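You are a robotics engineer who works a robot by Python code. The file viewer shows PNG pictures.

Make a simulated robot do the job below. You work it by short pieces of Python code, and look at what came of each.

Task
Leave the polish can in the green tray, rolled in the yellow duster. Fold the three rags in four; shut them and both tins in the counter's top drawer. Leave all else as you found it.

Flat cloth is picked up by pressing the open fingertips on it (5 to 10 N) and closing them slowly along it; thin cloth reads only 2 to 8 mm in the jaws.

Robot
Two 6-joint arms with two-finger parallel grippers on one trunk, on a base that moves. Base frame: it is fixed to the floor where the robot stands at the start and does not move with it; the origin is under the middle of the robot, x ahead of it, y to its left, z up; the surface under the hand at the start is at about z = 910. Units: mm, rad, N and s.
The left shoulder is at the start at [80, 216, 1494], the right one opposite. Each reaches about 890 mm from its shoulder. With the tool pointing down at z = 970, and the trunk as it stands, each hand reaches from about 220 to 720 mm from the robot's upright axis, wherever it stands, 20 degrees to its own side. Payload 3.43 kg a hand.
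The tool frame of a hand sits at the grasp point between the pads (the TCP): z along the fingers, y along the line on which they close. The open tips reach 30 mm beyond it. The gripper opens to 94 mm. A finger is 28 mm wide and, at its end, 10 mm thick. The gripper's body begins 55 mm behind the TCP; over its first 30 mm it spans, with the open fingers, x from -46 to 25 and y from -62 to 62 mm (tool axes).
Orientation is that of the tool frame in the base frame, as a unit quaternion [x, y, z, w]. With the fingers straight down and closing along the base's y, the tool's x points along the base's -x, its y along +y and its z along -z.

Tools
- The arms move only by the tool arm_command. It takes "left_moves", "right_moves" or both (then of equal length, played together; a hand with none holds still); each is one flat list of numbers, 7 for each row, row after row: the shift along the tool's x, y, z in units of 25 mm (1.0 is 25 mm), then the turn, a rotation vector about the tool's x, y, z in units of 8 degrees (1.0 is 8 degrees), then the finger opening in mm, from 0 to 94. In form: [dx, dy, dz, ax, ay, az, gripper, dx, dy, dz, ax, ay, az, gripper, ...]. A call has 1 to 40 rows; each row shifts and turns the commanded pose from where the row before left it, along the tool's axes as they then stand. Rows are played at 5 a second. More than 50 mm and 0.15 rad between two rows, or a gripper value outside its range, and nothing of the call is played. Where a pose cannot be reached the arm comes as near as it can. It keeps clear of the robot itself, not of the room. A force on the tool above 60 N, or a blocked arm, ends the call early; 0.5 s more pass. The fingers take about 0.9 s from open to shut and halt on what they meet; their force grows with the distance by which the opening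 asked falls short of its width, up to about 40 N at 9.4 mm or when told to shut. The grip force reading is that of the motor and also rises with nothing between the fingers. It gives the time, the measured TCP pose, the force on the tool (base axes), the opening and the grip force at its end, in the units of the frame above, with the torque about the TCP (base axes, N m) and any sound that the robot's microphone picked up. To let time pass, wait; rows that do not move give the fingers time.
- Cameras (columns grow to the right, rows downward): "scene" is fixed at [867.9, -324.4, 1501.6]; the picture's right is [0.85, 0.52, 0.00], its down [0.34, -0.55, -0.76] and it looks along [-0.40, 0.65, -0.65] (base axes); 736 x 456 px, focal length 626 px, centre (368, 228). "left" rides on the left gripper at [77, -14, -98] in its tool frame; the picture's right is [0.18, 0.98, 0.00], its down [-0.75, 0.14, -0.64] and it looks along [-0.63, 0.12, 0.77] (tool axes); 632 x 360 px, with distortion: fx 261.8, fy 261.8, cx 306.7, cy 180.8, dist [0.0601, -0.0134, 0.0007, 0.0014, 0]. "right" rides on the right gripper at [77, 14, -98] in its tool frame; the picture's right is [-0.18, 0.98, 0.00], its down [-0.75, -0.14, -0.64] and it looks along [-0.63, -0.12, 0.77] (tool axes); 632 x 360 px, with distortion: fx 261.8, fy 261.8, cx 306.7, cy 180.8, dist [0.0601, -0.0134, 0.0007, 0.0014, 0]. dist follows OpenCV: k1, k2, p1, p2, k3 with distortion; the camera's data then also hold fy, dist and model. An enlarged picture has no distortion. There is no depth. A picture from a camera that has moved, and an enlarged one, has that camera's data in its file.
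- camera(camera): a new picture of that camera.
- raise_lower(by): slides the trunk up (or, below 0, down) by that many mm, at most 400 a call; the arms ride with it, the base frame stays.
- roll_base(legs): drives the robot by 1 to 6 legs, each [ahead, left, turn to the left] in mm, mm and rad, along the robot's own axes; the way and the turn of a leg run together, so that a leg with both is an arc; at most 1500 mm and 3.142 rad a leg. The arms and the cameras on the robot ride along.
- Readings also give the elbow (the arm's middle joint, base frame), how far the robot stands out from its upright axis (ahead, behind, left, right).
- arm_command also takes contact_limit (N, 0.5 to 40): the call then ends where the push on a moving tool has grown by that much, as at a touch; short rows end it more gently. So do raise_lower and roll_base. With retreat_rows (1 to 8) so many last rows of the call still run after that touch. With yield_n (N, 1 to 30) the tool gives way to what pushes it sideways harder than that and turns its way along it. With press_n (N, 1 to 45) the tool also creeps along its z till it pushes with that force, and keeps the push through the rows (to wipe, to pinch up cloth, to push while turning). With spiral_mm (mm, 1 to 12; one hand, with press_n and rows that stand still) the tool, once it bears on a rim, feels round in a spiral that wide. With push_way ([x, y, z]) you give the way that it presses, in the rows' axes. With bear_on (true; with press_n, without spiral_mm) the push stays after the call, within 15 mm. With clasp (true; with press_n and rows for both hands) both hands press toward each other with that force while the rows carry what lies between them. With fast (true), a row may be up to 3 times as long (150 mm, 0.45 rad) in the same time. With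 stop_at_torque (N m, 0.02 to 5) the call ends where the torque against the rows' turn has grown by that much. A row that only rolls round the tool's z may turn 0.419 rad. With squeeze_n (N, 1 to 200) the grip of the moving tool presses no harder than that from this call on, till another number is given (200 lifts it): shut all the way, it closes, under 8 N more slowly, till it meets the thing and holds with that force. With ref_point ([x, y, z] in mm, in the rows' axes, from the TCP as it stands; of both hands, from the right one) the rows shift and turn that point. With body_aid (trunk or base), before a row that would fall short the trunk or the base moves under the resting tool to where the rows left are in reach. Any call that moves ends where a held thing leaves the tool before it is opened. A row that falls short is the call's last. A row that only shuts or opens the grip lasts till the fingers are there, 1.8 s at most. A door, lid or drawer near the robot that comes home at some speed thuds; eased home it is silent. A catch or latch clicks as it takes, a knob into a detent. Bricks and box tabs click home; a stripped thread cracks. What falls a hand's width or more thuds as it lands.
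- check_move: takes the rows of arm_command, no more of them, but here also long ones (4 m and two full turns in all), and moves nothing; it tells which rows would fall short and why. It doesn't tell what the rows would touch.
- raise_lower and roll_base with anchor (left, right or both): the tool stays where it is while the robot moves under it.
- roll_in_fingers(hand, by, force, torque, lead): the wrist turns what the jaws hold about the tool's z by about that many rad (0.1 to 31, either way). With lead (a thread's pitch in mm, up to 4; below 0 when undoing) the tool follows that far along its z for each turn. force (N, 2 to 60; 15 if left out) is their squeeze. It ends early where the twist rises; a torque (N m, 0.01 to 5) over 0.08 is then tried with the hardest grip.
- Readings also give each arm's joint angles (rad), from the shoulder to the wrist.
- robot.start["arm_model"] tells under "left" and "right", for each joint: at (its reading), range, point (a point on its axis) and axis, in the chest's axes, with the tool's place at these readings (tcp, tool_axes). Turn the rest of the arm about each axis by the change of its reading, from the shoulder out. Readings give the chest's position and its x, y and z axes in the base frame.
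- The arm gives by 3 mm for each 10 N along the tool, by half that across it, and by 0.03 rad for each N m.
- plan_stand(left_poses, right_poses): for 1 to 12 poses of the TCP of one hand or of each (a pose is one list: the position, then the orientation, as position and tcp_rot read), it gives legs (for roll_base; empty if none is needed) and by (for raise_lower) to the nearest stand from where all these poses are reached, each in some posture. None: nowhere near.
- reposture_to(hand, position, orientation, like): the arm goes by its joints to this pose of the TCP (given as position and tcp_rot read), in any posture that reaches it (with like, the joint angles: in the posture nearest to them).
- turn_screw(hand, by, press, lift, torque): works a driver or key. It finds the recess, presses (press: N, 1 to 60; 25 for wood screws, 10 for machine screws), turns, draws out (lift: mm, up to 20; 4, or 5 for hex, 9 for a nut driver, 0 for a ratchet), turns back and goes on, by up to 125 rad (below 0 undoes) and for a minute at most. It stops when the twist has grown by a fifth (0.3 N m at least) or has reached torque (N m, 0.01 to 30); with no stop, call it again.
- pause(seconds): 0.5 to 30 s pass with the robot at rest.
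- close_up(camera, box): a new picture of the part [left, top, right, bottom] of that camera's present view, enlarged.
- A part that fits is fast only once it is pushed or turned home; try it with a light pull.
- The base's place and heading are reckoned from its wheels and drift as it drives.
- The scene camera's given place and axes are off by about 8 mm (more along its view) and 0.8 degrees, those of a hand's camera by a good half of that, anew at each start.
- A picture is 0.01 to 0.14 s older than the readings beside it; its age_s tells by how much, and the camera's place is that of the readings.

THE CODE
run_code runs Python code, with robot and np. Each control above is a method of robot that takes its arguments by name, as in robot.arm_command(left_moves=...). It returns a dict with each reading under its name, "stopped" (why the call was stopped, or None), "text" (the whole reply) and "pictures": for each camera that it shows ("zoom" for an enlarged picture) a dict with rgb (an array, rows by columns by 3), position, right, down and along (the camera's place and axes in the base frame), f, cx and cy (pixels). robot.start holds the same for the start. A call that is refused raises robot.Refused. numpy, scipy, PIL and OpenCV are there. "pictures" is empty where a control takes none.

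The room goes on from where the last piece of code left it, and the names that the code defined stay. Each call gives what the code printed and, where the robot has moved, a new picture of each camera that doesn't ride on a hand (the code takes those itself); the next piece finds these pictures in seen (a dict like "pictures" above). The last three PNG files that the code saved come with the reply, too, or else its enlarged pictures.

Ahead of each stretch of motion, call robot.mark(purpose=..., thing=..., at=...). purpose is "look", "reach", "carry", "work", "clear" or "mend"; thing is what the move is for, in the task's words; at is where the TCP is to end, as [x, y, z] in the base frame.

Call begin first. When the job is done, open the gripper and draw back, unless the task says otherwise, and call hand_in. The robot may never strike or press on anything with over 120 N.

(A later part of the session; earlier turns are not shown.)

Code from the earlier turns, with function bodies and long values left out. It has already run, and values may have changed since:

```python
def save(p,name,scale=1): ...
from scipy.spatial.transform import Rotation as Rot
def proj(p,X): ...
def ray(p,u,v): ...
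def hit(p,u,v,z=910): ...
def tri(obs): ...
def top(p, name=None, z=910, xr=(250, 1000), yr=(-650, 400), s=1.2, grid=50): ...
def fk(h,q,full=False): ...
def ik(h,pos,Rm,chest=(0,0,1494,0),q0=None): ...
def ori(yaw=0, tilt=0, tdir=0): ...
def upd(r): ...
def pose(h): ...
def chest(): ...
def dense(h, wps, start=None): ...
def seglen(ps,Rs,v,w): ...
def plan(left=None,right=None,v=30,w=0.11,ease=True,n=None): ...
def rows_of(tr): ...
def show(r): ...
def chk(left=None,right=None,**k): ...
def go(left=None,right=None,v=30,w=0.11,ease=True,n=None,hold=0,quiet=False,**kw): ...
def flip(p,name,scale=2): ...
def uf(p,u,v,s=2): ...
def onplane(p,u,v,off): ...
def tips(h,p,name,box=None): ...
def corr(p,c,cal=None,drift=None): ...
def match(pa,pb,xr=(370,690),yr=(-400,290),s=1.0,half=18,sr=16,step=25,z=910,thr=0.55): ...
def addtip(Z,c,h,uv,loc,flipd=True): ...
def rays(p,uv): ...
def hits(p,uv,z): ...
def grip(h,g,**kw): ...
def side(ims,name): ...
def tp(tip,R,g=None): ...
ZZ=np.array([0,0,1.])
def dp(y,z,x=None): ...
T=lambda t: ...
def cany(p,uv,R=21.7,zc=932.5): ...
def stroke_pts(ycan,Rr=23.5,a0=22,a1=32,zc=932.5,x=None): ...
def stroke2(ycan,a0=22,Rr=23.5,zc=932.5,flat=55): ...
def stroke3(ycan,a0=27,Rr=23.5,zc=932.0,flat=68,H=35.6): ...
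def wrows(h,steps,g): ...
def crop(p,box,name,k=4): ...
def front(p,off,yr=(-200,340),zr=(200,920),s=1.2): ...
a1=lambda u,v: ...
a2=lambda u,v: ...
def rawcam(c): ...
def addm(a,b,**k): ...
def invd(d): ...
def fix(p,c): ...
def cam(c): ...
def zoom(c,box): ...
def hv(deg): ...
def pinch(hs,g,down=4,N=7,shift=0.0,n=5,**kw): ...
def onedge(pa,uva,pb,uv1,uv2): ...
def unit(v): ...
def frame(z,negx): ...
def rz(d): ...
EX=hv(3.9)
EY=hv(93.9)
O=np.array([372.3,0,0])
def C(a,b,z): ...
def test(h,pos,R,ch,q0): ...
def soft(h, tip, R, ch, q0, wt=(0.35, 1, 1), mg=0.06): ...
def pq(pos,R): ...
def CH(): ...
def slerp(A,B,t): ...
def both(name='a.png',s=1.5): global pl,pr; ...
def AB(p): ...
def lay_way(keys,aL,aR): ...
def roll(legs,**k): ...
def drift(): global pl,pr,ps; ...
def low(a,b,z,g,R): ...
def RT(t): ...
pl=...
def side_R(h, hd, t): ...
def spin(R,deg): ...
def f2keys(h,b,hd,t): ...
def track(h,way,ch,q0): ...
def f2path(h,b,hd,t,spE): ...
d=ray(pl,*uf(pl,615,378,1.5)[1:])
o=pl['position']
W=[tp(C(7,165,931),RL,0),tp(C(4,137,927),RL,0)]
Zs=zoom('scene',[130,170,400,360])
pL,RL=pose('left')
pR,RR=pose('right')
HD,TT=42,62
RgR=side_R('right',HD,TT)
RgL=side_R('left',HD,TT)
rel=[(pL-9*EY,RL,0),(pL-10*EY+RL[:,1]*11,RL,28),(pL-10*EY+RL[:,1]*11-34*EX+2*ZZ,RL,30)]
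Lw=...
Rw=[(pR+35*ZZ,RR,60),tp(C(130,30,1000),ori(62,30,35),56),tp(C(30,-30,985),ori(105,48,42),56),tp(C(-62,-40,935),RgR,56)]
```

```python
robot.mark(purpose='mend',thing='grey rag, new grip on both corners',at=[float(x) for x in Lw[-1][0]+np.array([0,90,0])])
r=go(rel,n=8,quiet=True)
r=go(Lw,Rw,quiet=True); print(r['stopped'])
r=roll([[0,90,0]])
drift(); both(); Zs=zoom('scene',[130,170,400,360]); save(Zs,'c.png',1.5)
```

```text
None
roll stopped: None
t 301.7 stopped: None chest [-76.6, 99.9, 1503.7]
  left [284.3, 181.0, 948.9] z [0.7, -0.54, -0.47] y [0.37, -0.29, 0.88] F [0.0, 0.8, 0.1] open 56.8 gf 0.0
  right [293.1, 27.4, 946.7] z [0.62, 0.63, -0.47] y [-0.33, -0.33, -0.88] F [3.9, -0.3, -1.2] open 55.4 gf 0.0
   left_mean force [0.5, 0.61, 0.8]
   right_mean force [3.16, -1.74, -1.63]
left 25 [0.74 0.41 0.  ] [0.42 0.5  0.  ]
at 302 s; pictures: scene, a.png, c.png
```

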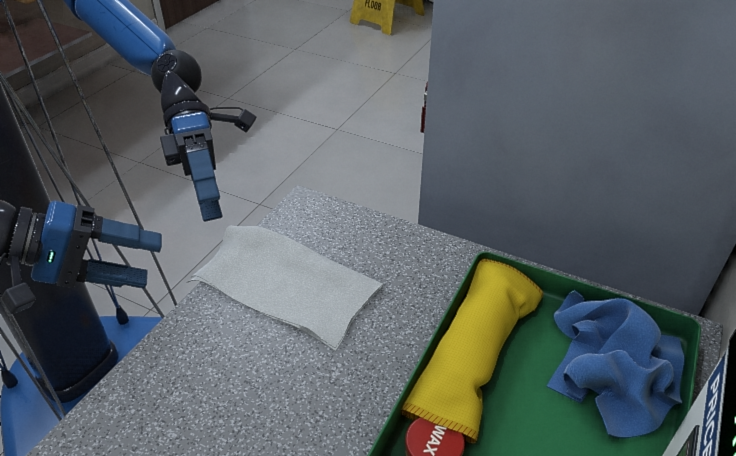

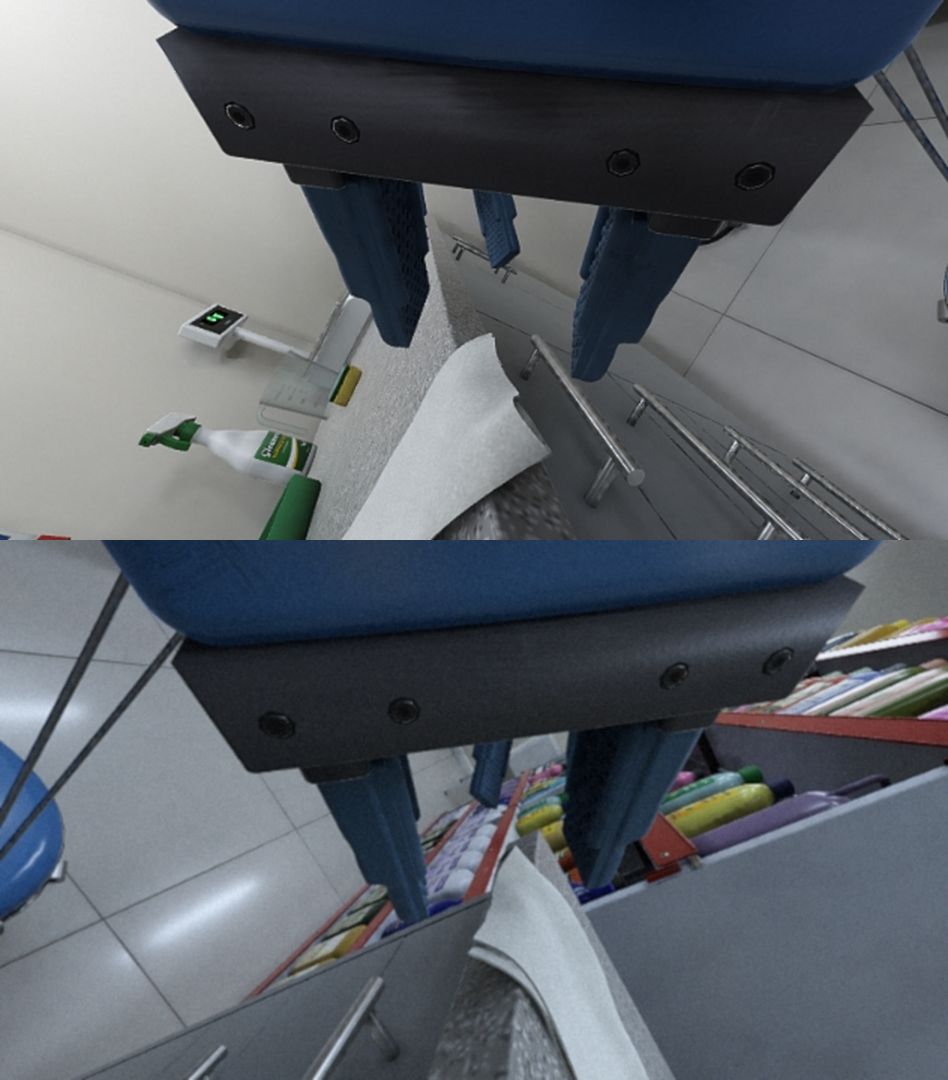

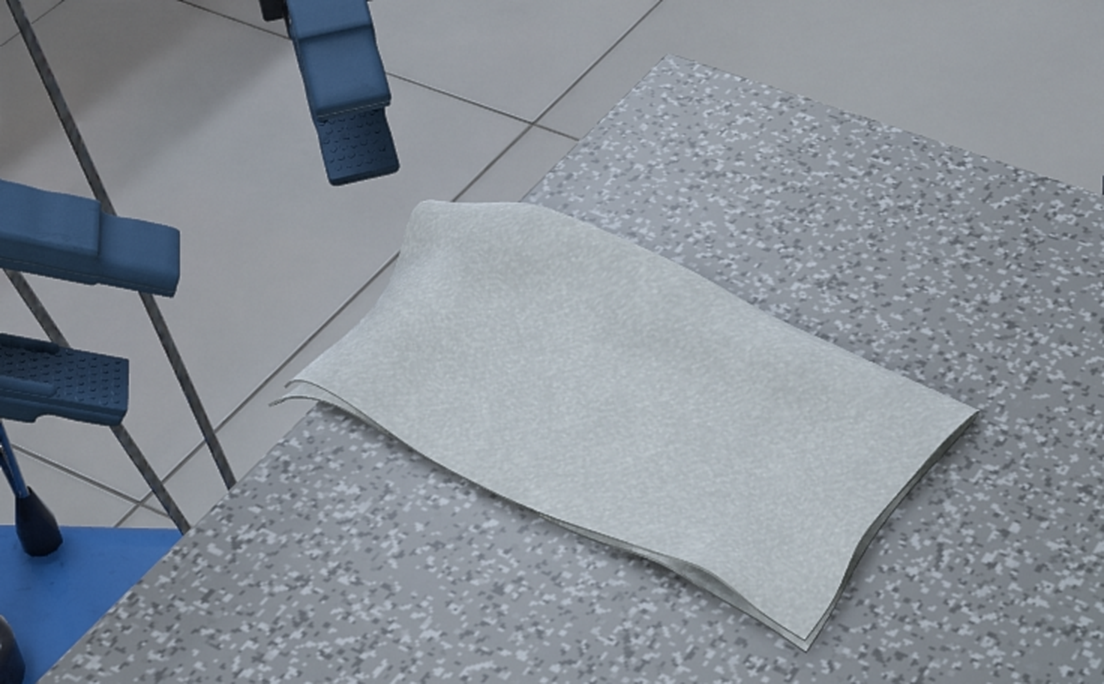

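```python
Zl=zoom('left',[230,20,370,150]); flip(Zl,'a.png'); Zr=zoom('right',[230,30,370,170]); flip(Zr,'b.png')
```

```text
at 302 s; pictures: a.png, b.png
```

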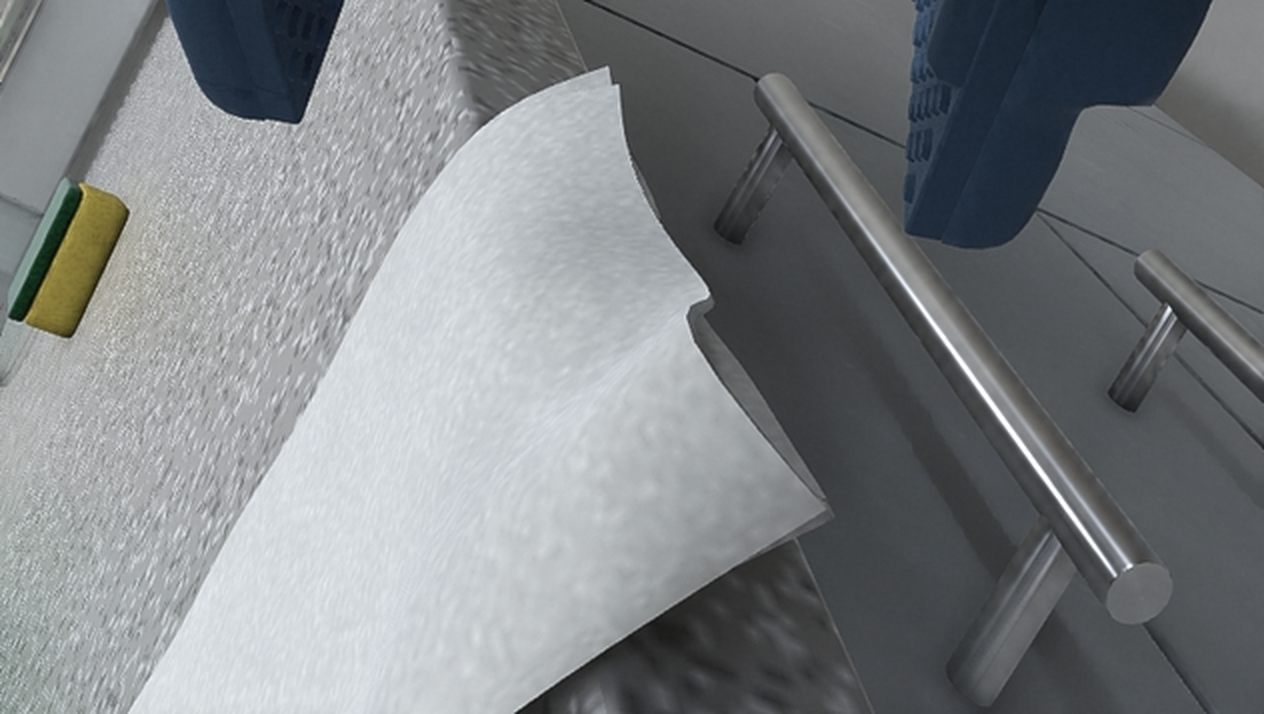

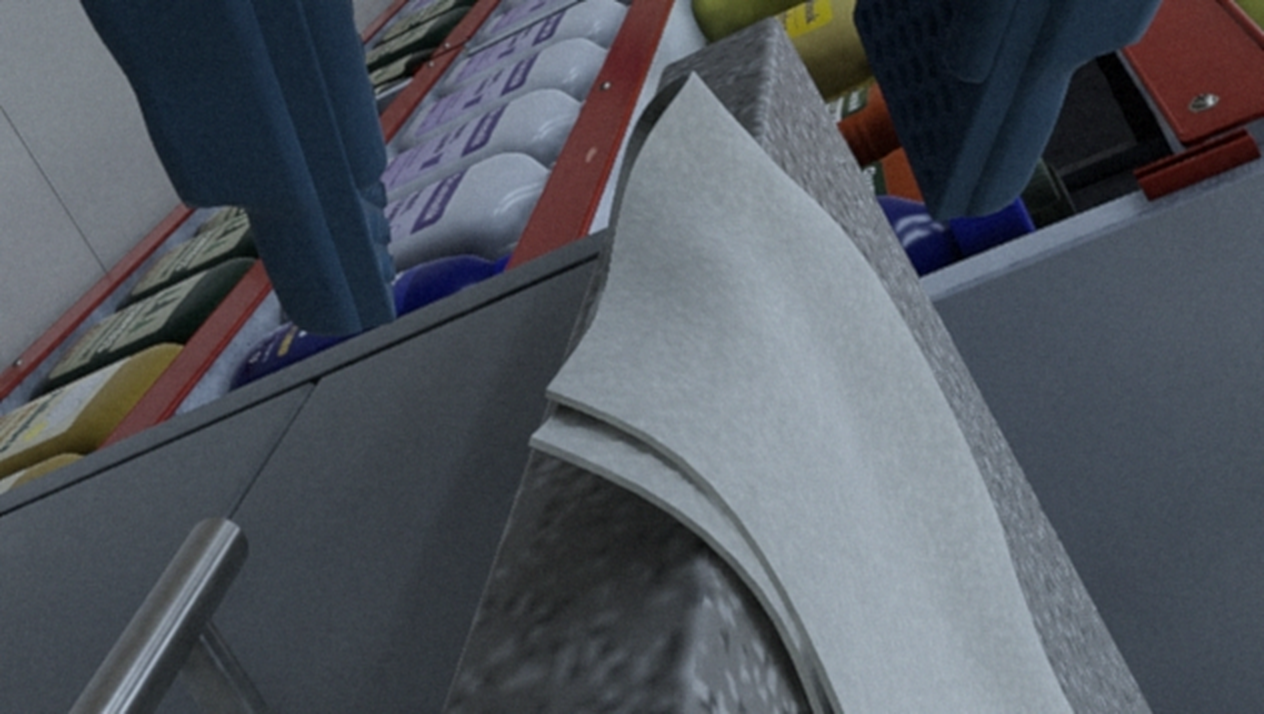

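```python
def T3(*o):
    r=tri(list(o)); return AB(r[0]).tolist(),np.round(r[1],1).tolist()
print('bottom R',T3(uf(Zl,608,67),uf(Zr,532,441),(Zs,270/1.5,405/1.5)))
print('top R',T3(uf(Zl,619,85),uf(Zr,547,393),(Zs,286/1.5,384/1.5)))
print('top bump',T3(uf(Zl,690,315),uf(Zr,693,74)))
for uv in [(833,515),(780,410),(660,222)]:
    d=ray(Zl,*uf(Zl,*uv)[1:]); o=Zl['position']
    for a in (-18,-22,-26):
        q=o+d*((a-(o-O)@EX)/(d@EX)); print(uv,AB(q),(np.array(Zr['rgb'].shape[1::-1])-proj(Zr,q)[0])*2)
print('edge',AB(hit(*uf(Zr,695,620),910)),AB(hit(*uf(Zr,770,40),910)),AB(hit(*uf(Zl,455,50),910)))
for uv in [(806,652),(808,640),(978,410),(530,204),(750,300)]: print('top view',AB(hit(Zs,uv[0]/1.5,uv[1]/1.5,913)))
```

```text
bottom R ([-23.8, 64.2, 895.6], [0.7, 0.8, 0.2])
top R ([-24.7, 74.7, 896.2], [0.7, 0.8, 0.3])
top bump ([-32.3, 167.3, 912.7], [0.3, 0.3])
(833, 515) [-18.  170.7 887. ] [619.75 178.37]
(833, 515) [-22.  177.8 892.3] [637.24 139.12]
(833, 515) [-26.  184.9 897.6] [654.15 101.18]
(780, 410) [-18.  151.9 887.4] [607.4  216.63]
(780, 410) [-22.  160.  892.7] [626.91 172.09]
(780, 410) [-26.  168.1 897.9] [645.59 129.43]
(660, 222) [-18.  109.6 894. ] [601.9  312.73]
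(660, 222) [-22.  119.9 898.9] [625.26 252.22]
(660, 222) [-26.  130.3 903.8] [647.03 195.8 ]
edge [ -3.4  48.6 910. ] [ -3.8 272.7 910. ] [  0.6  17.2 910. ]
top view [218.6  46.2 913. ]
top view [216.7  50.8 913. ]
top view [219.5 170.  913. ]
top view [  9.4 188.3 913. ]
top view [116.3 181.3 913. ]
at 302 s; pictures: none, as the robot has not moved
```

```python
bR,bL=106,157
def pair(a,z,g,db=0): return low(a,bL+db,z,g,RgL),low(a,bR-db,z,g,RgR)
K1=[pair(-62,885,56,14),pair(-46,874,56,8),pair(-28,874,56,2),pair(-13.5,876,56)]
K2=[pair(-14,890,54),pair(-15,903,46),pair(-14.5,908,36)]
K3=[pair(-14,909,18),pair(-13.5,910,0)]
def f2(a,z,sp,g=0,db=0,dL=0,dR=0): return tp(C(a+dL,bL+db,z),spin(RgL,sp),g),tp(C(a+dR,bR+db,z),spin(RgR,sp),g)
K4=[f2(-22,955,14),f2(-55,1000,32),f2(-25,1008,45),f2(15,998,56),f2(48,968,66),f2(68,930,74)]
def LR(K): return [k[0] for k in K],[k[1] for k in K]
r=chk(*LR(K1+K2+K3+K4),v=20)
```

```text
24 rows: every row is in reach
at 302 s; pictures: scene
```

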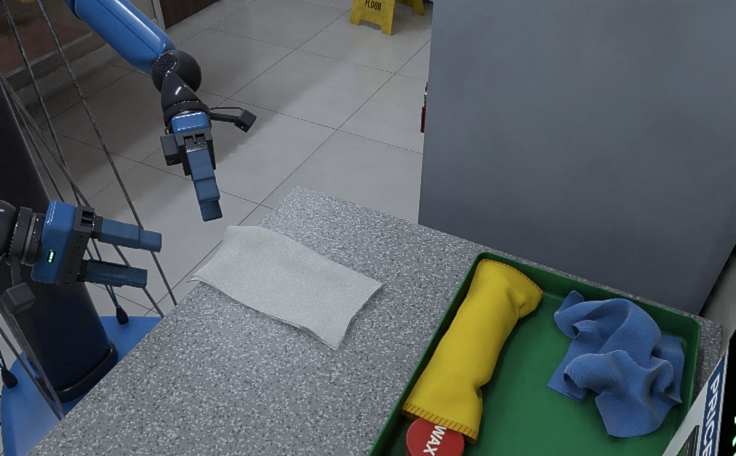

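```python
from scipy.spatial import cKDTree
def boxpts(x,y,z,d=3):
    g=[np.linspace(a,b,max(2,int(np.ceil(abs(b-a)/d))+1)) for a,b in (x,y,z)]
    X,Y,Z=np.meshgrid(*g,indexing='ij'); m=np.zeros(X.shape,bool); m[[0,-1]]=1; m[:,[0,-1]]=1; m[:,:,[0,-1]]=1
    return np.stack([X[m],Y[m],Z[m]],-1)
def handpts(h,p,R,g,parts=False):
    s=-1 if h=='left' else 1; D={}
    for k,sg in (('f+',1),('f-',-1)):
        D[k]=np.r_[boxpts((-14,14),(sg*g/2,sg*(g/2+10)),(6,30)),boxpts((-14,14),(sg*g/2,sg*(g/2+18)),(-55,6),4)]
    D['body']=np.r_[boxpts((-25,25),(-62,62),(-125,-55),8),boxpts((-46,-25),(-25,25),(-110,-58),8),boxpts((-35,35),(-35,35),(-165,-125),10)]
    D['cam']=boxpts((60,105),(s*14-22,s*14+22),(-135,-88),8)
    u=np.random.RandomState(0).randn(300,3); D['wrist']=u/np.linalg.norm(u,axis=1)[:,None]*52+[0,0,-205]
    D={k:p+v@R.T for k,v in D.items()}
    return D if parts else np.concatenate(list(D.values()))
def abz(P_): Q=P_-O; return np.stack([Q@EX,Q@EY,Q[:,2]],-1)
def boxd(Q,lo,hi): return np.linalg.norm(np.maximum(0,np.maximum(np.array(lo)-Q,Q-np.array(hi))),axis=1).min()
def clear2(K):
    for l,r_ in K:
        A=handpts('left',*l); B=handpts('right',*r_); Q=abz(np.r_[A,B])
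        top_=Q[Q[:,0]>0]
        print('hands %.0f'%cKDTree(A).query(B)[0].min(),'slab %.1f'%boxd(Q,(0,-900,870),(600,300,910)),'over top %.0f'%((top_[:,2].min()-910) if len(top_) else 99))
def rollz(R,deg): return R@Rot.from_euler('z',deg,degrees=True).as_matrix()
RgL=rollz(side_R('left',HD,TT),-10); RgR=rollz(side_R('right',HD,TT),10)
print([np.array([R[:,1]@EX,R[:,1]@EY,R[2,1]]).round(2) for R in (RgL,RgR)])
bR,bL=104,159
K1=[pair(-62,885,60,14),pair(-46,875,60,8),pair(-28,875,60,2),pair(-13.5,877,60)]
K2=[pair(-14,890,54),pair(-15,903,46),pair(-14.5,909,36)]
K3=[pair(-14,911,18),pair(-13.5,912,0)]
K4=[f2(-22,955,14),f2(-55,1000,32),f2(-25,1008,45),f2(15,998,56),f2(48,968,66),f2(68,930,74)]
clear2(K1+K2+K3+K4)
```

```text
[array([ 0.46, -0.18,  0.87]), array([-0.46, -0.18, -0.87])]
hands 36 slab 36.3 over top 99
hands 24 slab 18.3 over top 99
hands 12 slab 15.5 over top 15
hands 8 slab 4.9 over top 17
hands 10 slab 5.4 over top 25
hands 13 slab 6.4 over top 31
hands 16 slab 5.9 over top 29
hands 23 slab 5.4 over top 15
hands 29 slab 4.5 over top 99
hands 29 slab 39.6 over top 99
hands 29 slab 97.0 over top 99
hands 29 slab 92.6 over top 161
hands 29 slab 78.8 over top 79
hands 29 slab 48.8 over top 49
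hands 29 slab 9.3 over top 9
at 302 s; pictures: none, as the robot has not moved
```

```python
bR,bL=103,160
K1=[pair(-62,885,60,14),pair(-46,875,60,8),pair(-28,875,60,2),pair(-13.5,877,60)]
r=chk(*LR(K1+K2+K3+K4),v=20)
if 'every row' in r['text']:
    robot.mark(purpose='mend',thing='grey rag, new grip on both corners',at=[float(x) for x in K1[-1][1][0]])
    r=go(*LR(K1),v=11)
    Zl=zoom('left',[210,30,400,200]); flip(Zl,'a.png'); Zr=zoom('right',[210,30,400,200]); flip(Zr,'b.png'); Zs=zoom('scene',[130,170,330,330]); save(Zs,'c.png',1.5)
```

```text
23 rows: every row is in reach
left miss [-0.1  0.8  0.4] ang 0.3
right miss [-0.3  0.5 -0.4] ang 0.1
t 304.4 stopped: None chest [-76.5, 100.7, 1503.7]
  left [341.4, 171.3, 918.0] z [0.69, -0.54, -0.47] y [0.47, -0.15, 0.87] F [0.3, -0.6, -0.2] open 59.8 gf 0.1
  right [346.7, 89.8, 917.2] z [0.61, 0.63, -0.47] y [-0.45, -0.21, -0.87] F [0.5, -2.7, -1.0] open 58.5 gf 0.0
   left joints allow a turn about the tool's z of [0.175, -5.76]
   right joints allow a turn about the tool's z of [5.585, -0.349]
at 304 s; pictures: scene, a.png, b.png, c.png
```

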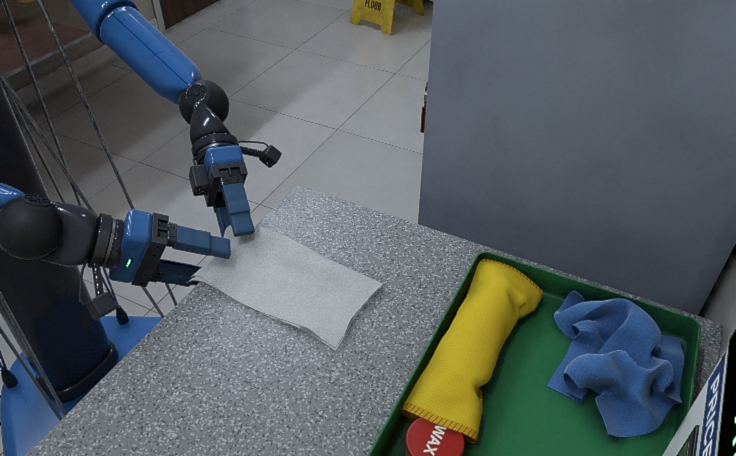

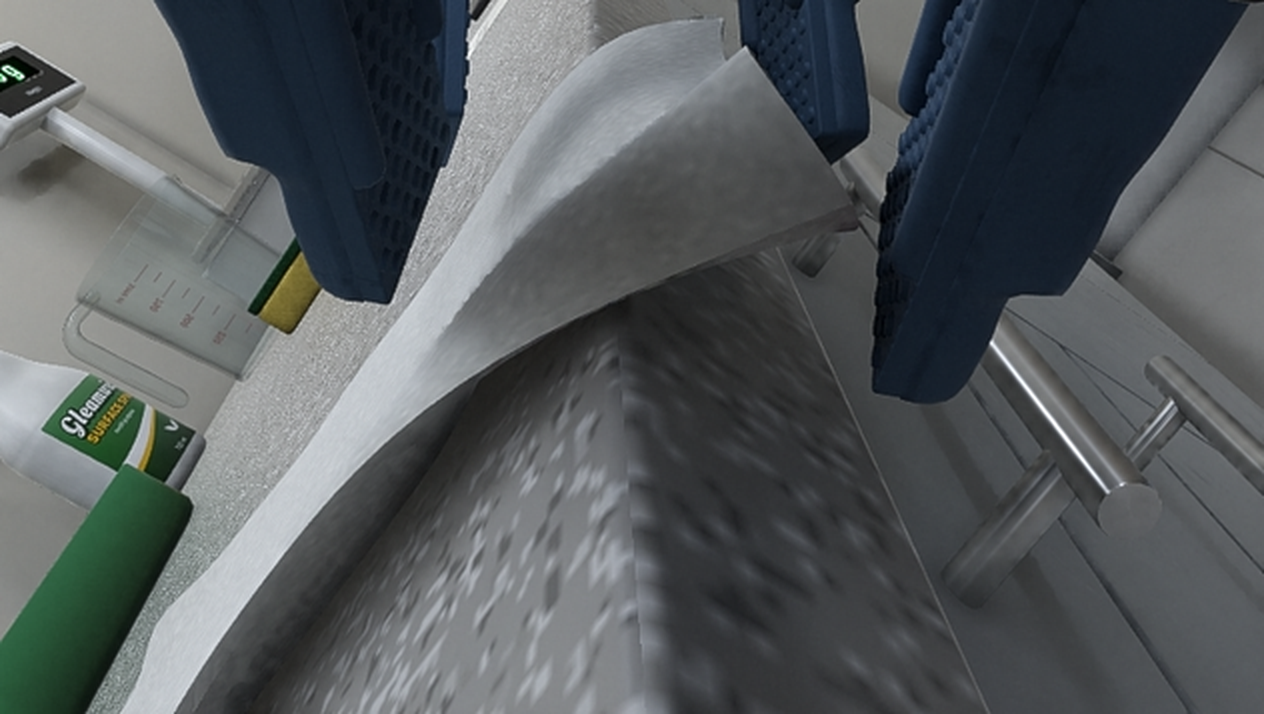

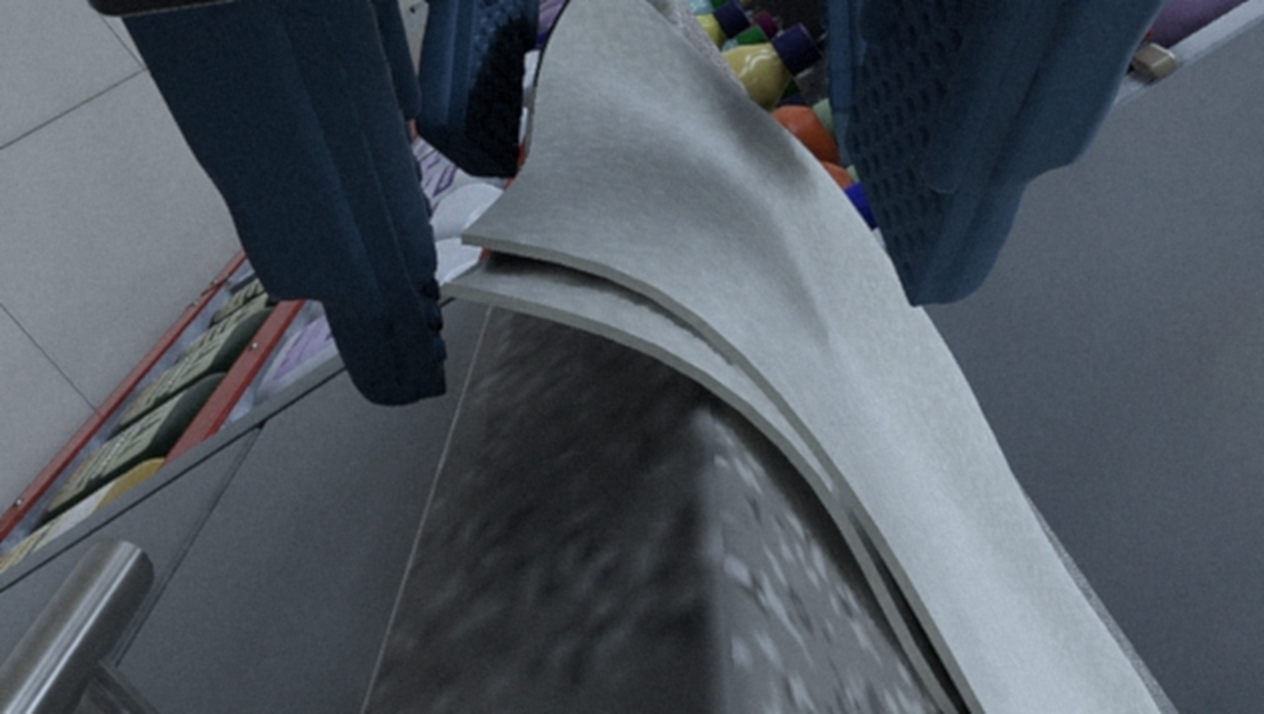

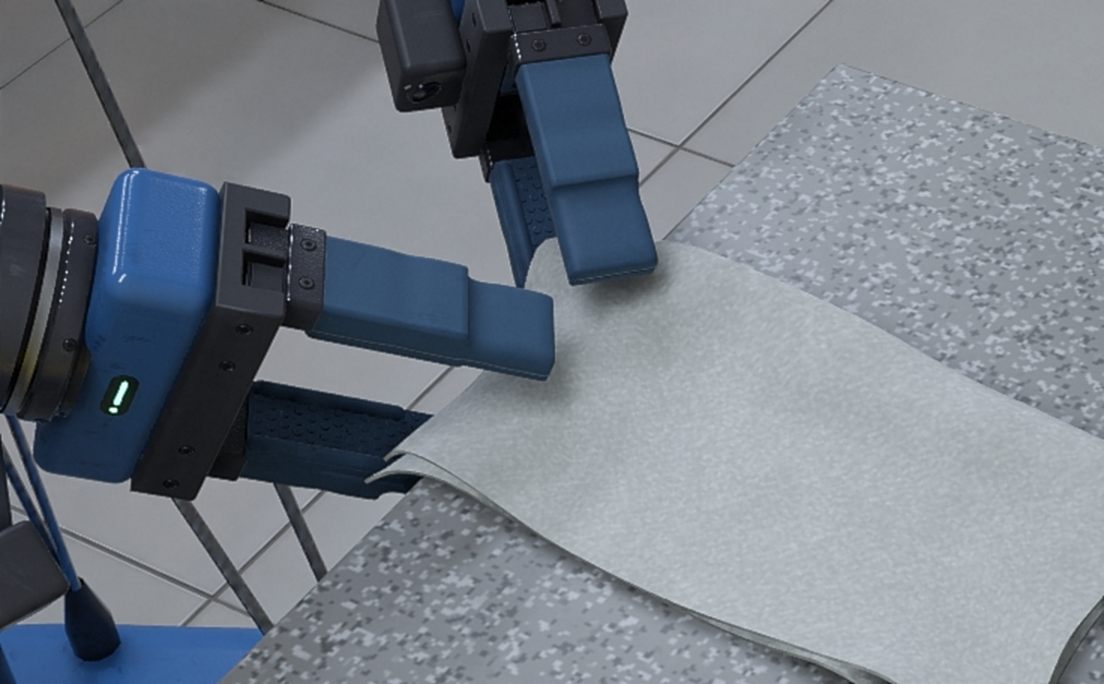

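```python
for nm,p,uvs,z in [('topR',Zr,[(712,430),(718,700)],909.5),('topL',Zl,[(622,340),(645,700)],909.5),('botR',Zr,[(485,325),(365,700)],870),('botL',Zl,[(790,270),(980,700)],870)]:
    print(nm,[AB(hit(*uf(p,*uv),z)).tolist() for uv in uvs])
print('R outer tip corner',AB(pose('right')[0]+pose('right')[1]@np.array([14,29.5,30])),(np.array(Zr['rgb'].shape[1::-1])-proj(Zr,pose('right')[0]+pose('right')[1]@np.array([14,29.5,30]))[0])*2)
print('L outer tip corner',AB(pose('left')[0]+pose('left')[1]@np.array([14,-30,30])),(np.array(Zl['rgb'].shape[1::-1])-proj(Zl,pose('left')[0]+pose('left')[1]@np.array([14,-30,30]))[0])*2)
```

```text
topR [[-2.7, 56.5, 909.5], [-5.0, 24.0, 909.5]]
topL [[-0.2, 186.3, 909.5], [0.3, 234.2, 909.5]]
botR [[-0.4, 125.0, 870.0], [-0.3, 51.3, 870.0]]
botL [[1.3, 115.4, 870.0], [1.5, 210.3, 870.0]]
R outer tip corner [ -4.9  92.8 875.3] [459.41 393.92]
L outer tip corner [ -5.  171.9 875.6] [868.46 395.03]
at 304 s; pictures: none, as the robot has not moved
```

```python
K2=[pair(-12,889,56),pair(-13,902,48),pair(-12.5,909,38),pair(-12,911,18),pair(-12,912,0)]
r=go(*LR(K2),n=10,hold=2)
Zl=zoom('left',[210,30,400,200]); flip(Zl,'a.png'); Zr=zoom('right',[210,30,400,200]); flip(Zr,'b.png'); Zs=zoom('scene',[130,170,400,360]); save(Zs,'c.png',1.5)
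```

```text
left miss [ 1.9 -0.6  4.5] ang 1.3
right miss [ 0.1 -0.   0.7] ang 0.1
t 306.9 stopped: None chest [-77.1, 100.5, 1503.8]
  left [330.7, 174.5, 931.0] z [0.7, -0.55, -0.45] y [0.45, -0.14, 0.88] F [2.2, -2.2, 10.7] open 3.2 gf 40.0
  right [335.2, 83.0, 927.2] z [0.61, 0.63, -0.47] y [-0.45, -0.21, -0.87] F [2.7, -1.1, 1.3] open 7.0 gf 10.7
   left_mean force [2.74, -1.31, 9.89]
   right_mean force [2.85, -1.22, 1.58]
   left joints allow a turn about the tool's z of [0.175, -5.76]
   right joints allow a turn about the tool's z of [5.585, -0.349]
at 307 s; pictures: scene, a.png, b.png, c.png
```

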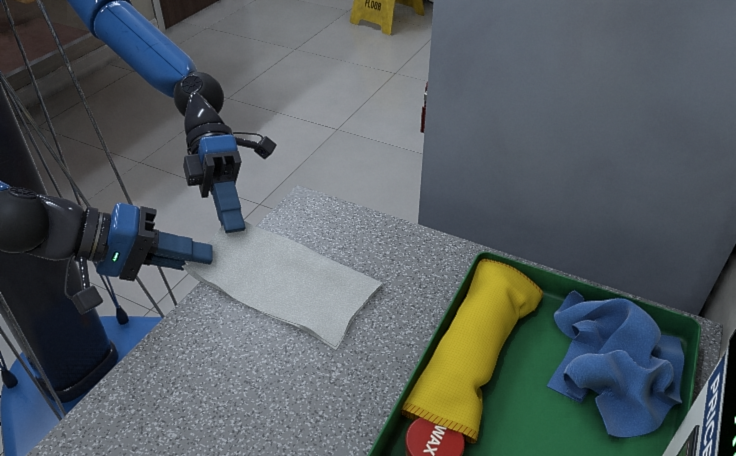

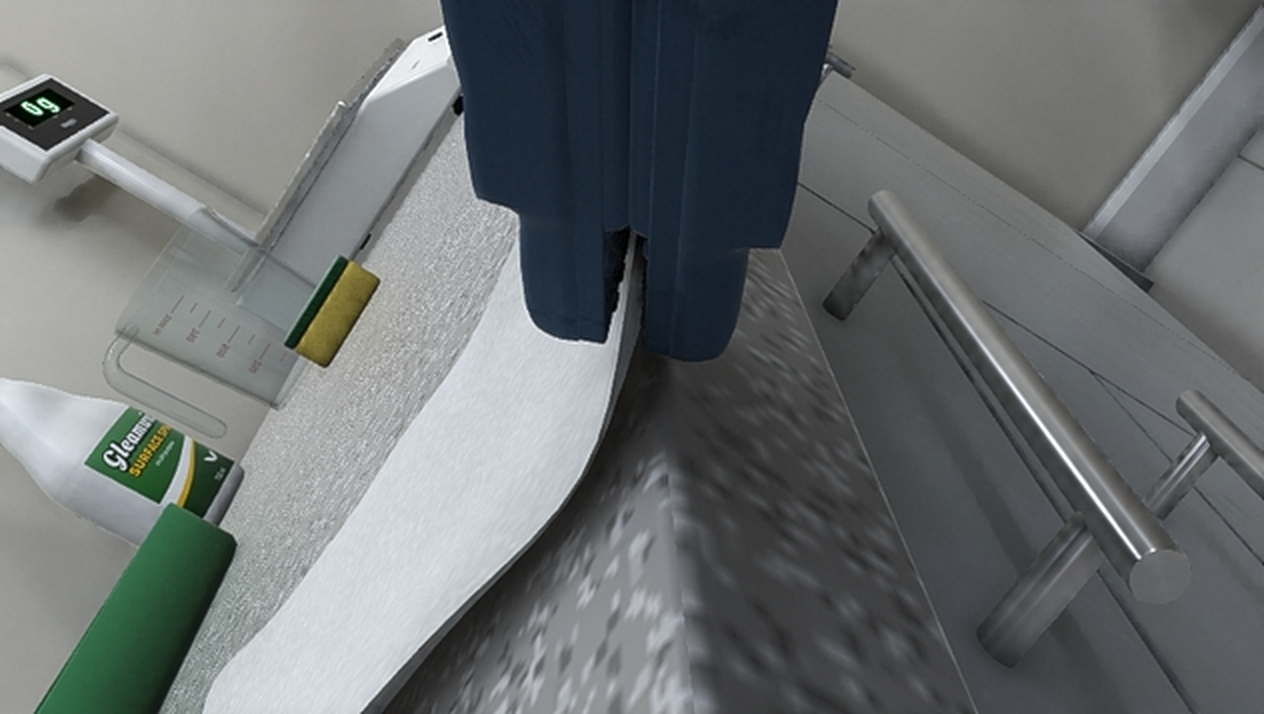

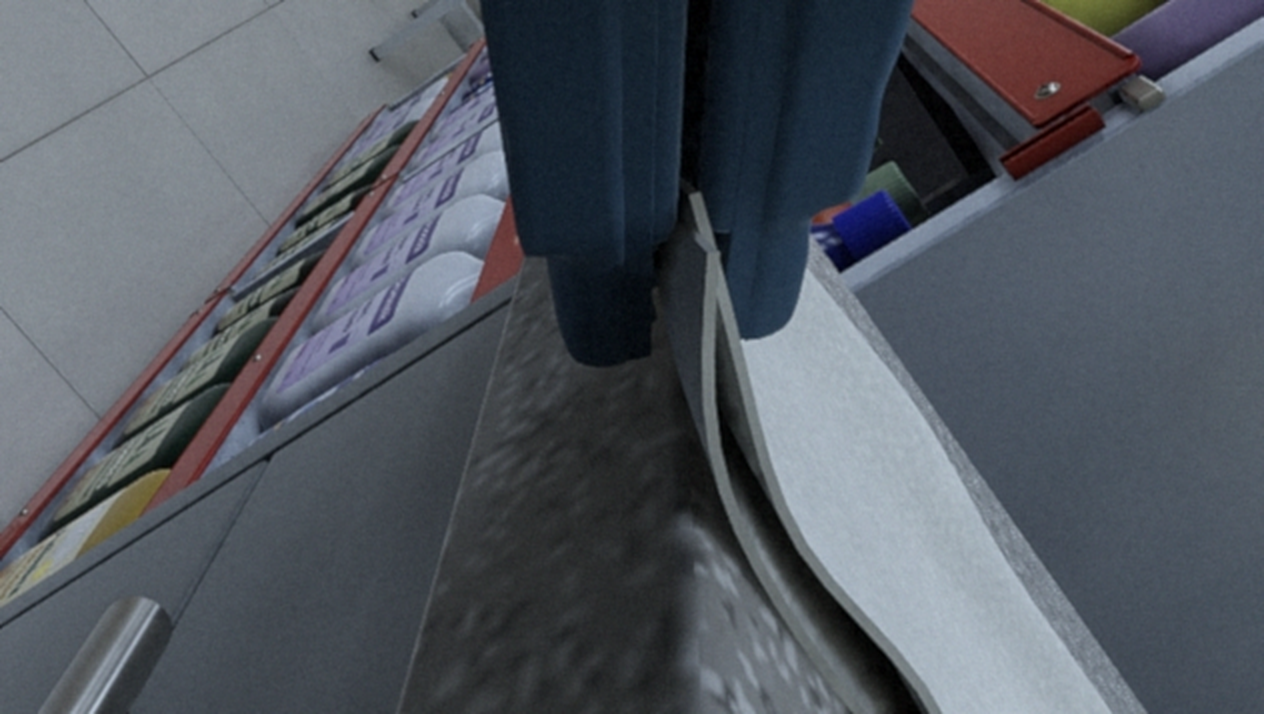

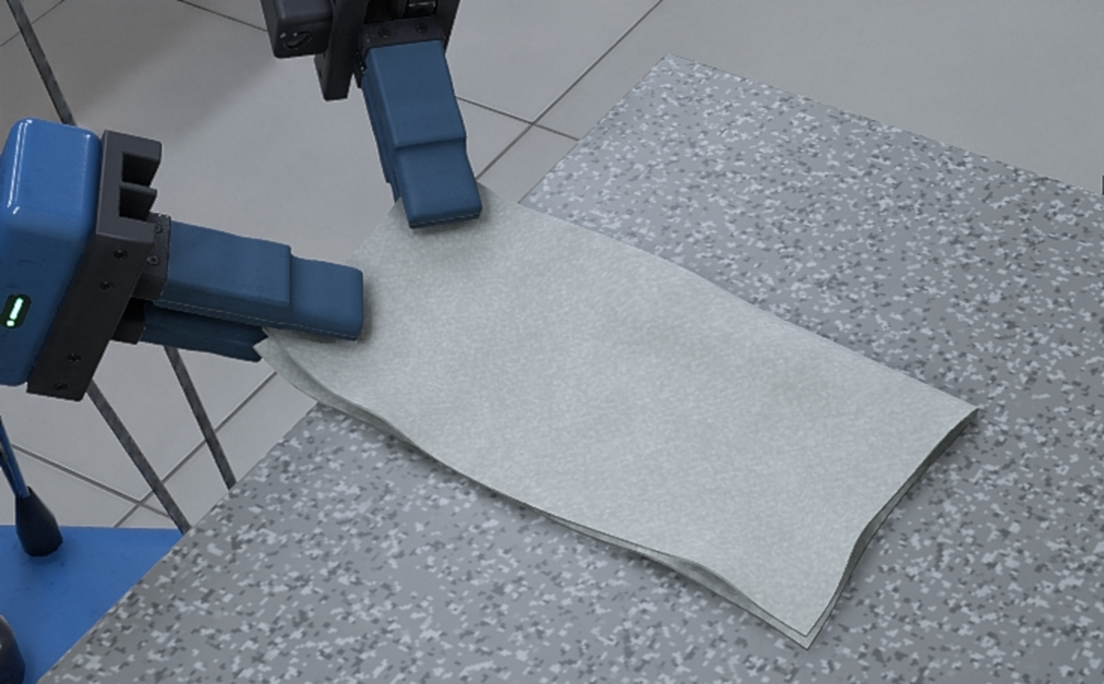

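```python
r=upd(robot.pause(seconds=0.5)); show(r)
```

```text
t 307.4 stopped: None chest [-77.3, 100.3, 1503.7]
  left [330.7, 174.5, 931.1] z [0.71, -0.55, -0.45] y [0.45, -0.14, 0.88] F [2.5, -2.3, 10.6] open 3.2 gf 40.3
  right [335.0, 82.9, 927.3] z [0.61, 0.63, -0.47] y [-0.45, -0.21, -0.87] F [2.6, -1.2, 1.3] open 7.0 gf 10.6
   left_mean force [2.53, -2.15, 10.53]
   right_mean force [2.64, -1.13, 1.32]
at 307 s; pictures: scene
```

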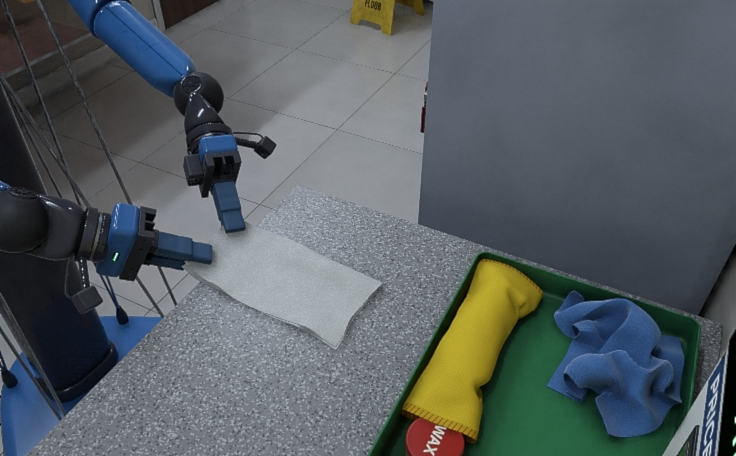

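```python
robot.mark(purpose='work',thing='grey rag, second fold',at=[float(x) for x in f2(-14,922,3)[1][0]])
r=upd(robot.arm_command(left_moves=wrows('left',[(0,0,5),(-1,0,5),(0,0,0)],0.),right_moves=wrows('right',[(0,0,5),(-1,0,5),(0,0,0)],0.))); show(r); print(r['text'])
```

```text
t 308.2 stopped: None chest [-76.6, 100.7, 1503.6]
  left [327.7, 175.2, 936.1] z [0.7, -0.55, -0.46] y [0.47, -0.15, 0.87] F [1.4, 0.5, 0.8] open 2.7 gf 40.0
  right [334.4, 82.9, 936.5] z [0.61, 0.63, -0.47] y [-0.45, -0.21, -0.87] F [1.9, -2.7, -3.2] open 7.0 gf 10.3
   left joints allow a turn about the tool's z of [0.349, -5.585]
   right joints allow a turn about the tool's z of [5.585, -0.349]
time: 308.2
left_position: [327.7, 175.2, 936.1]
left_tcp_rot: [0.734, 0.44, 0.185, 0.483]
left_wrist_force: [1.4, 0.5, 0.8]
left_wrist_torque: [-0.25, -0.03, -0.25]
left_opening: 2.7
left_grip_force: 40.0
left_joint angles: [-0.157, -0.41, 0.0, 1.696, 1.082, -0.506, -2.674]
left_elbow: [-106.0, 334.0, 1157.0]
right_position: [334.4, 82.9, 936.5]
right_tcp_rot: [0.764, -0.39, 0.151, -0.491]
right_wrist_force: [1.9, -2.7, -3.2]
right_wrist_torque: [0.56, -0.06, 0.37]
right_opening: 7.0
right_grip_force: 10.3
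right_joint angles: [-0.321, -0.326, 0.0, 1.646, 1.002, -0.508, -2.578]
right_elbow: [-74.0, -141.0, 1149.0]
left joints allow a turn about the tool's z of: [0.349, -5.585]
right joints allow a turn about the tool's z of: [5.585, -0.349]
trunk travel left (down, up): [-835.0, 5.0]
robot x, y, heading: [-77.0, 102.7, -0.006]
stands out: [440.0, 400.0, 360.0, 360.0]
chest position: [-76.6, 100.7, 1503.6]
chest axes: [[1.0, -0.0022, -0.0001], [0.0022, 1.0, 0.0], [0.0001, 0.0, 1.0]]
at 308 s; pictures: scene
```

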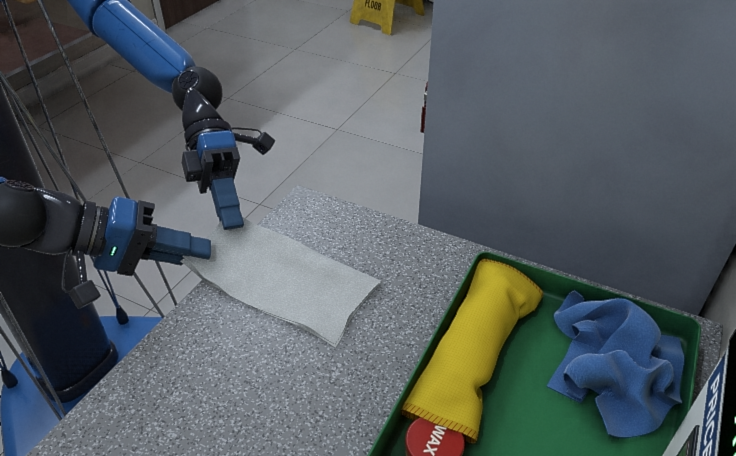

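```python
K=[f2(-26,960,15),f2(-66,1003,30,db=-4)]
r=chk(*LR(K+[f2(-25,1014,45),f2(15,1003,56),f2(52,970,66),f2(74,930,74)]),v=20)
if 'every row' in r['text']:
    robot.mark(purpose='work',thing='grey rag, second fold',at=[float(x) for x in K[-1][1][0]])
    r=go(*LR(K),v=15,w=0.08)
    both(); Zs=zoom('scene',[100,130,360,350]); save(Zs,'b.png',1.5)
```

```text
17 rows: every row is in reach
left miss [ 0.5 -0.8  0.6] ang 0.1
right miss [0.2 1.  1. ] ang 0.4
t 311.2 stopped: None chest [-76.5, 100.7, 1503.7]
  left [285.2, 167.4, 1025.6] z [0.37, -0.57, -0.74] y [0.84, -0.12, 0.52] F [1.4, 0.6, -1.1] open 2.7 gf 40.2
  right [291.1, 76.9, 1026.0] z [0.3, 0.61, -0.73] y [-0.82, -0.24, -0.53] F [1.8, -2.5, -2.8] open 6.6 gf 8.5
   left joints allow a turn about the tool's z of [1.222, -4.712]
   right joints allow a turn about the tool's z of [4.712, -1.222]
at 311 s; pictures: scene, a.png, b.png
```

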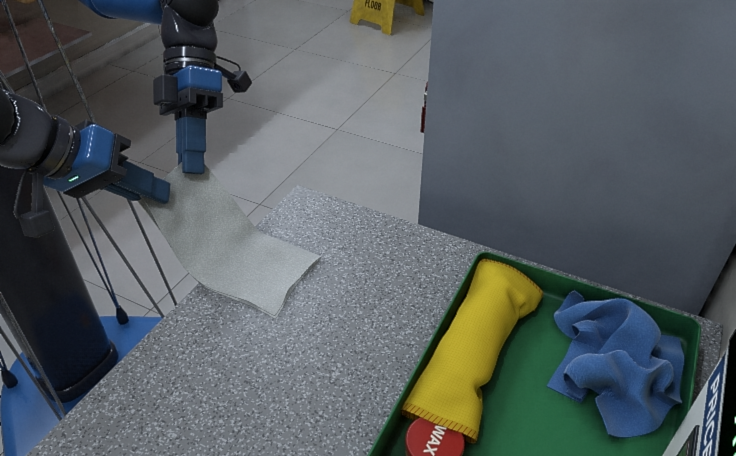

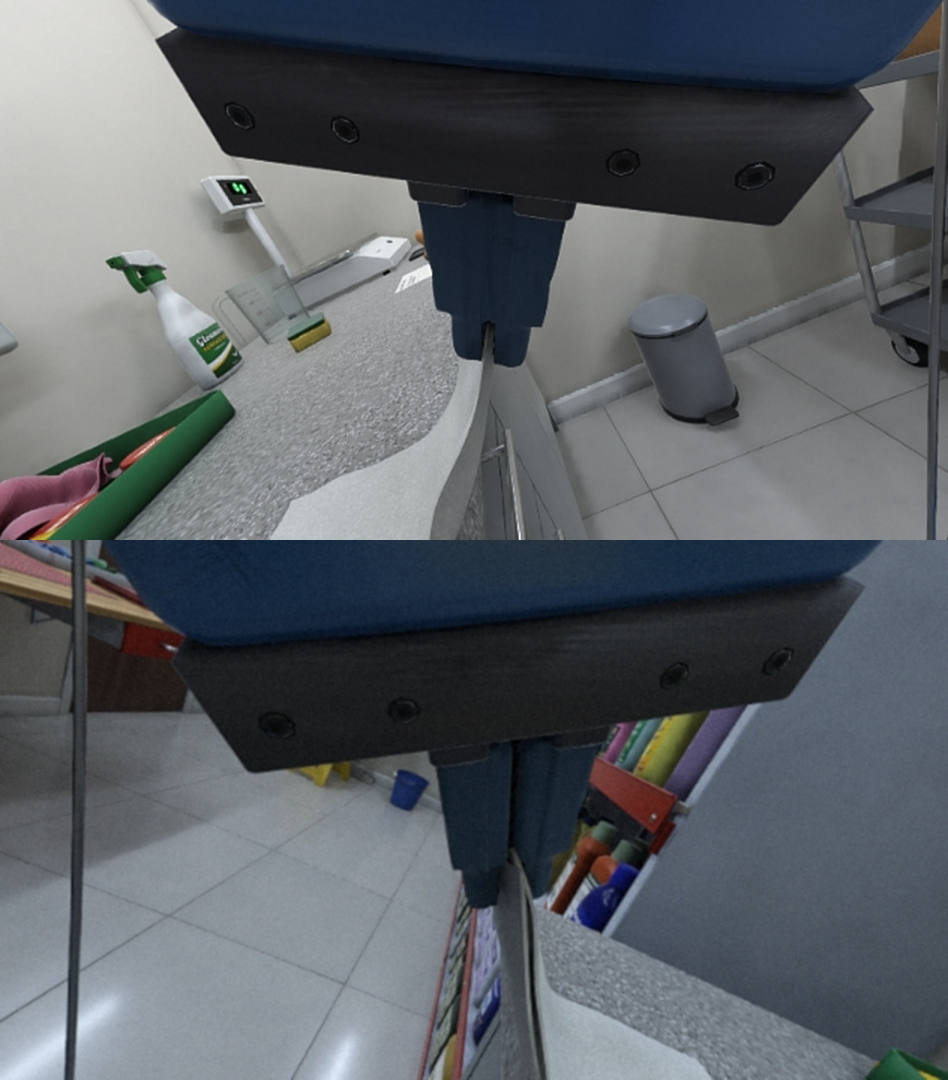

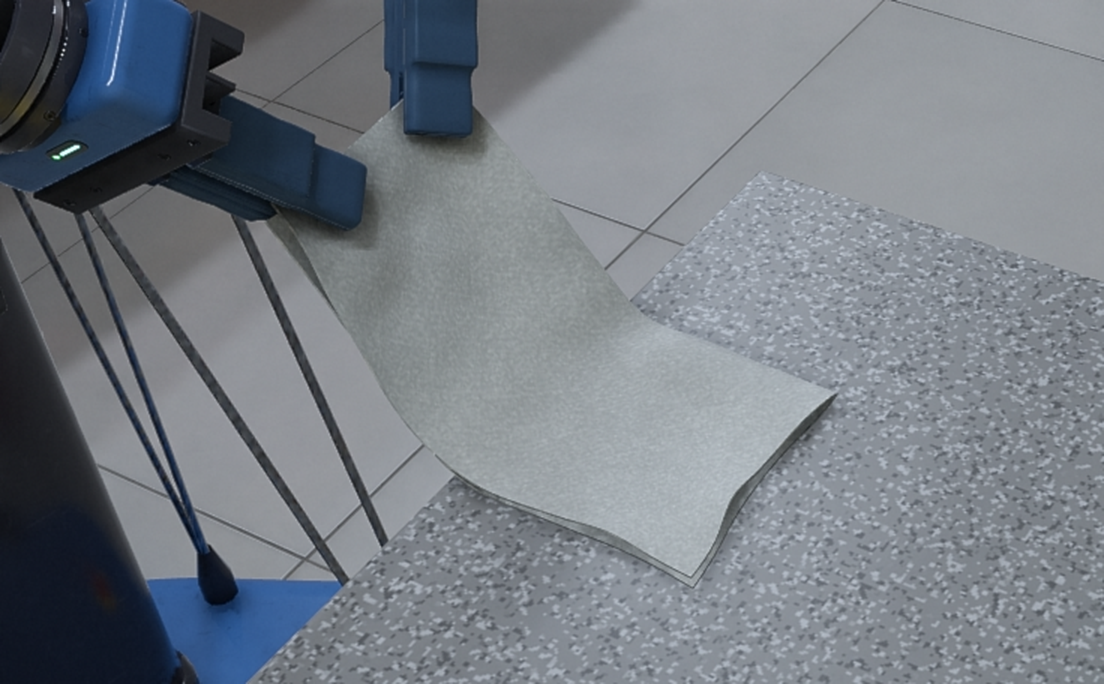

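```python
for uv in [(694,588),(836,393),(457,478),(632,303)]: print(AB(hit(Zs,uv[0]/1.5,uv[1]/1.5,913)))
```

```text
[128.7  54.4 913. ]
[121.1 176.9 913. ]
[  6.7  58.4 913. ]
[  6.4 184.8 913. ]
at 311 s; pictures: none, as the robot has not moved
```

```python
K=[f2(-91,1003,27,db=-6,dR=-3,dL=2)]
K5=[f2(-62,1010,36,db=-7),f2(-25,1012,45,db=-8),f2(17,1003,56,db=-9),f2(52,973,66,db=-10)]
r=chk(*LR(K+K5+[f2(73,931,74,db=-10)]),v=20)
if 'every row' in r['text']:
    r=go(*LR(K),v=12,quiet=True)
    robot.mark(purpose='work',thing='grey rag, second fold',at=[float(x) for x in K5[-1][1][0]])
    r=go(*LR(K5),v=15,w=0.08)
    both(); Zs=zoom('scene',[140,170,360,350]); save(Zs,'b.png',1.5)
```

```text
15 rows: every row is in reach
left miss [ 0.6 -0.4 -1.3] ang 0.4
right miss [-0.3  0.4 -0.4] ang 0.3
t 315.8 stopped: None chest [-76.3, 100.7, 1503.7]
  left [418.2, 170.8, 995.4] z [-0.12, -0.6, -0.79] y [0.99, -0.11, -0.07] F [-0.4, 1.5, -0.5] open 2.7 gf 40.5
  right [423.6, 79.4, 996.3] z [-0.2, 0.58, -0.79] y [-0.97, -0.25, 0.06] F [0.0, -0.6, -0.6] open 6.5 gf 8.3
   left joints allow a turn about the tool's z of [1.396, -4.363]
   right joints allow a turn about the tool's z of [4.538, -1.396]
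at 316 s; pictures: scene, a.png, b.png
```

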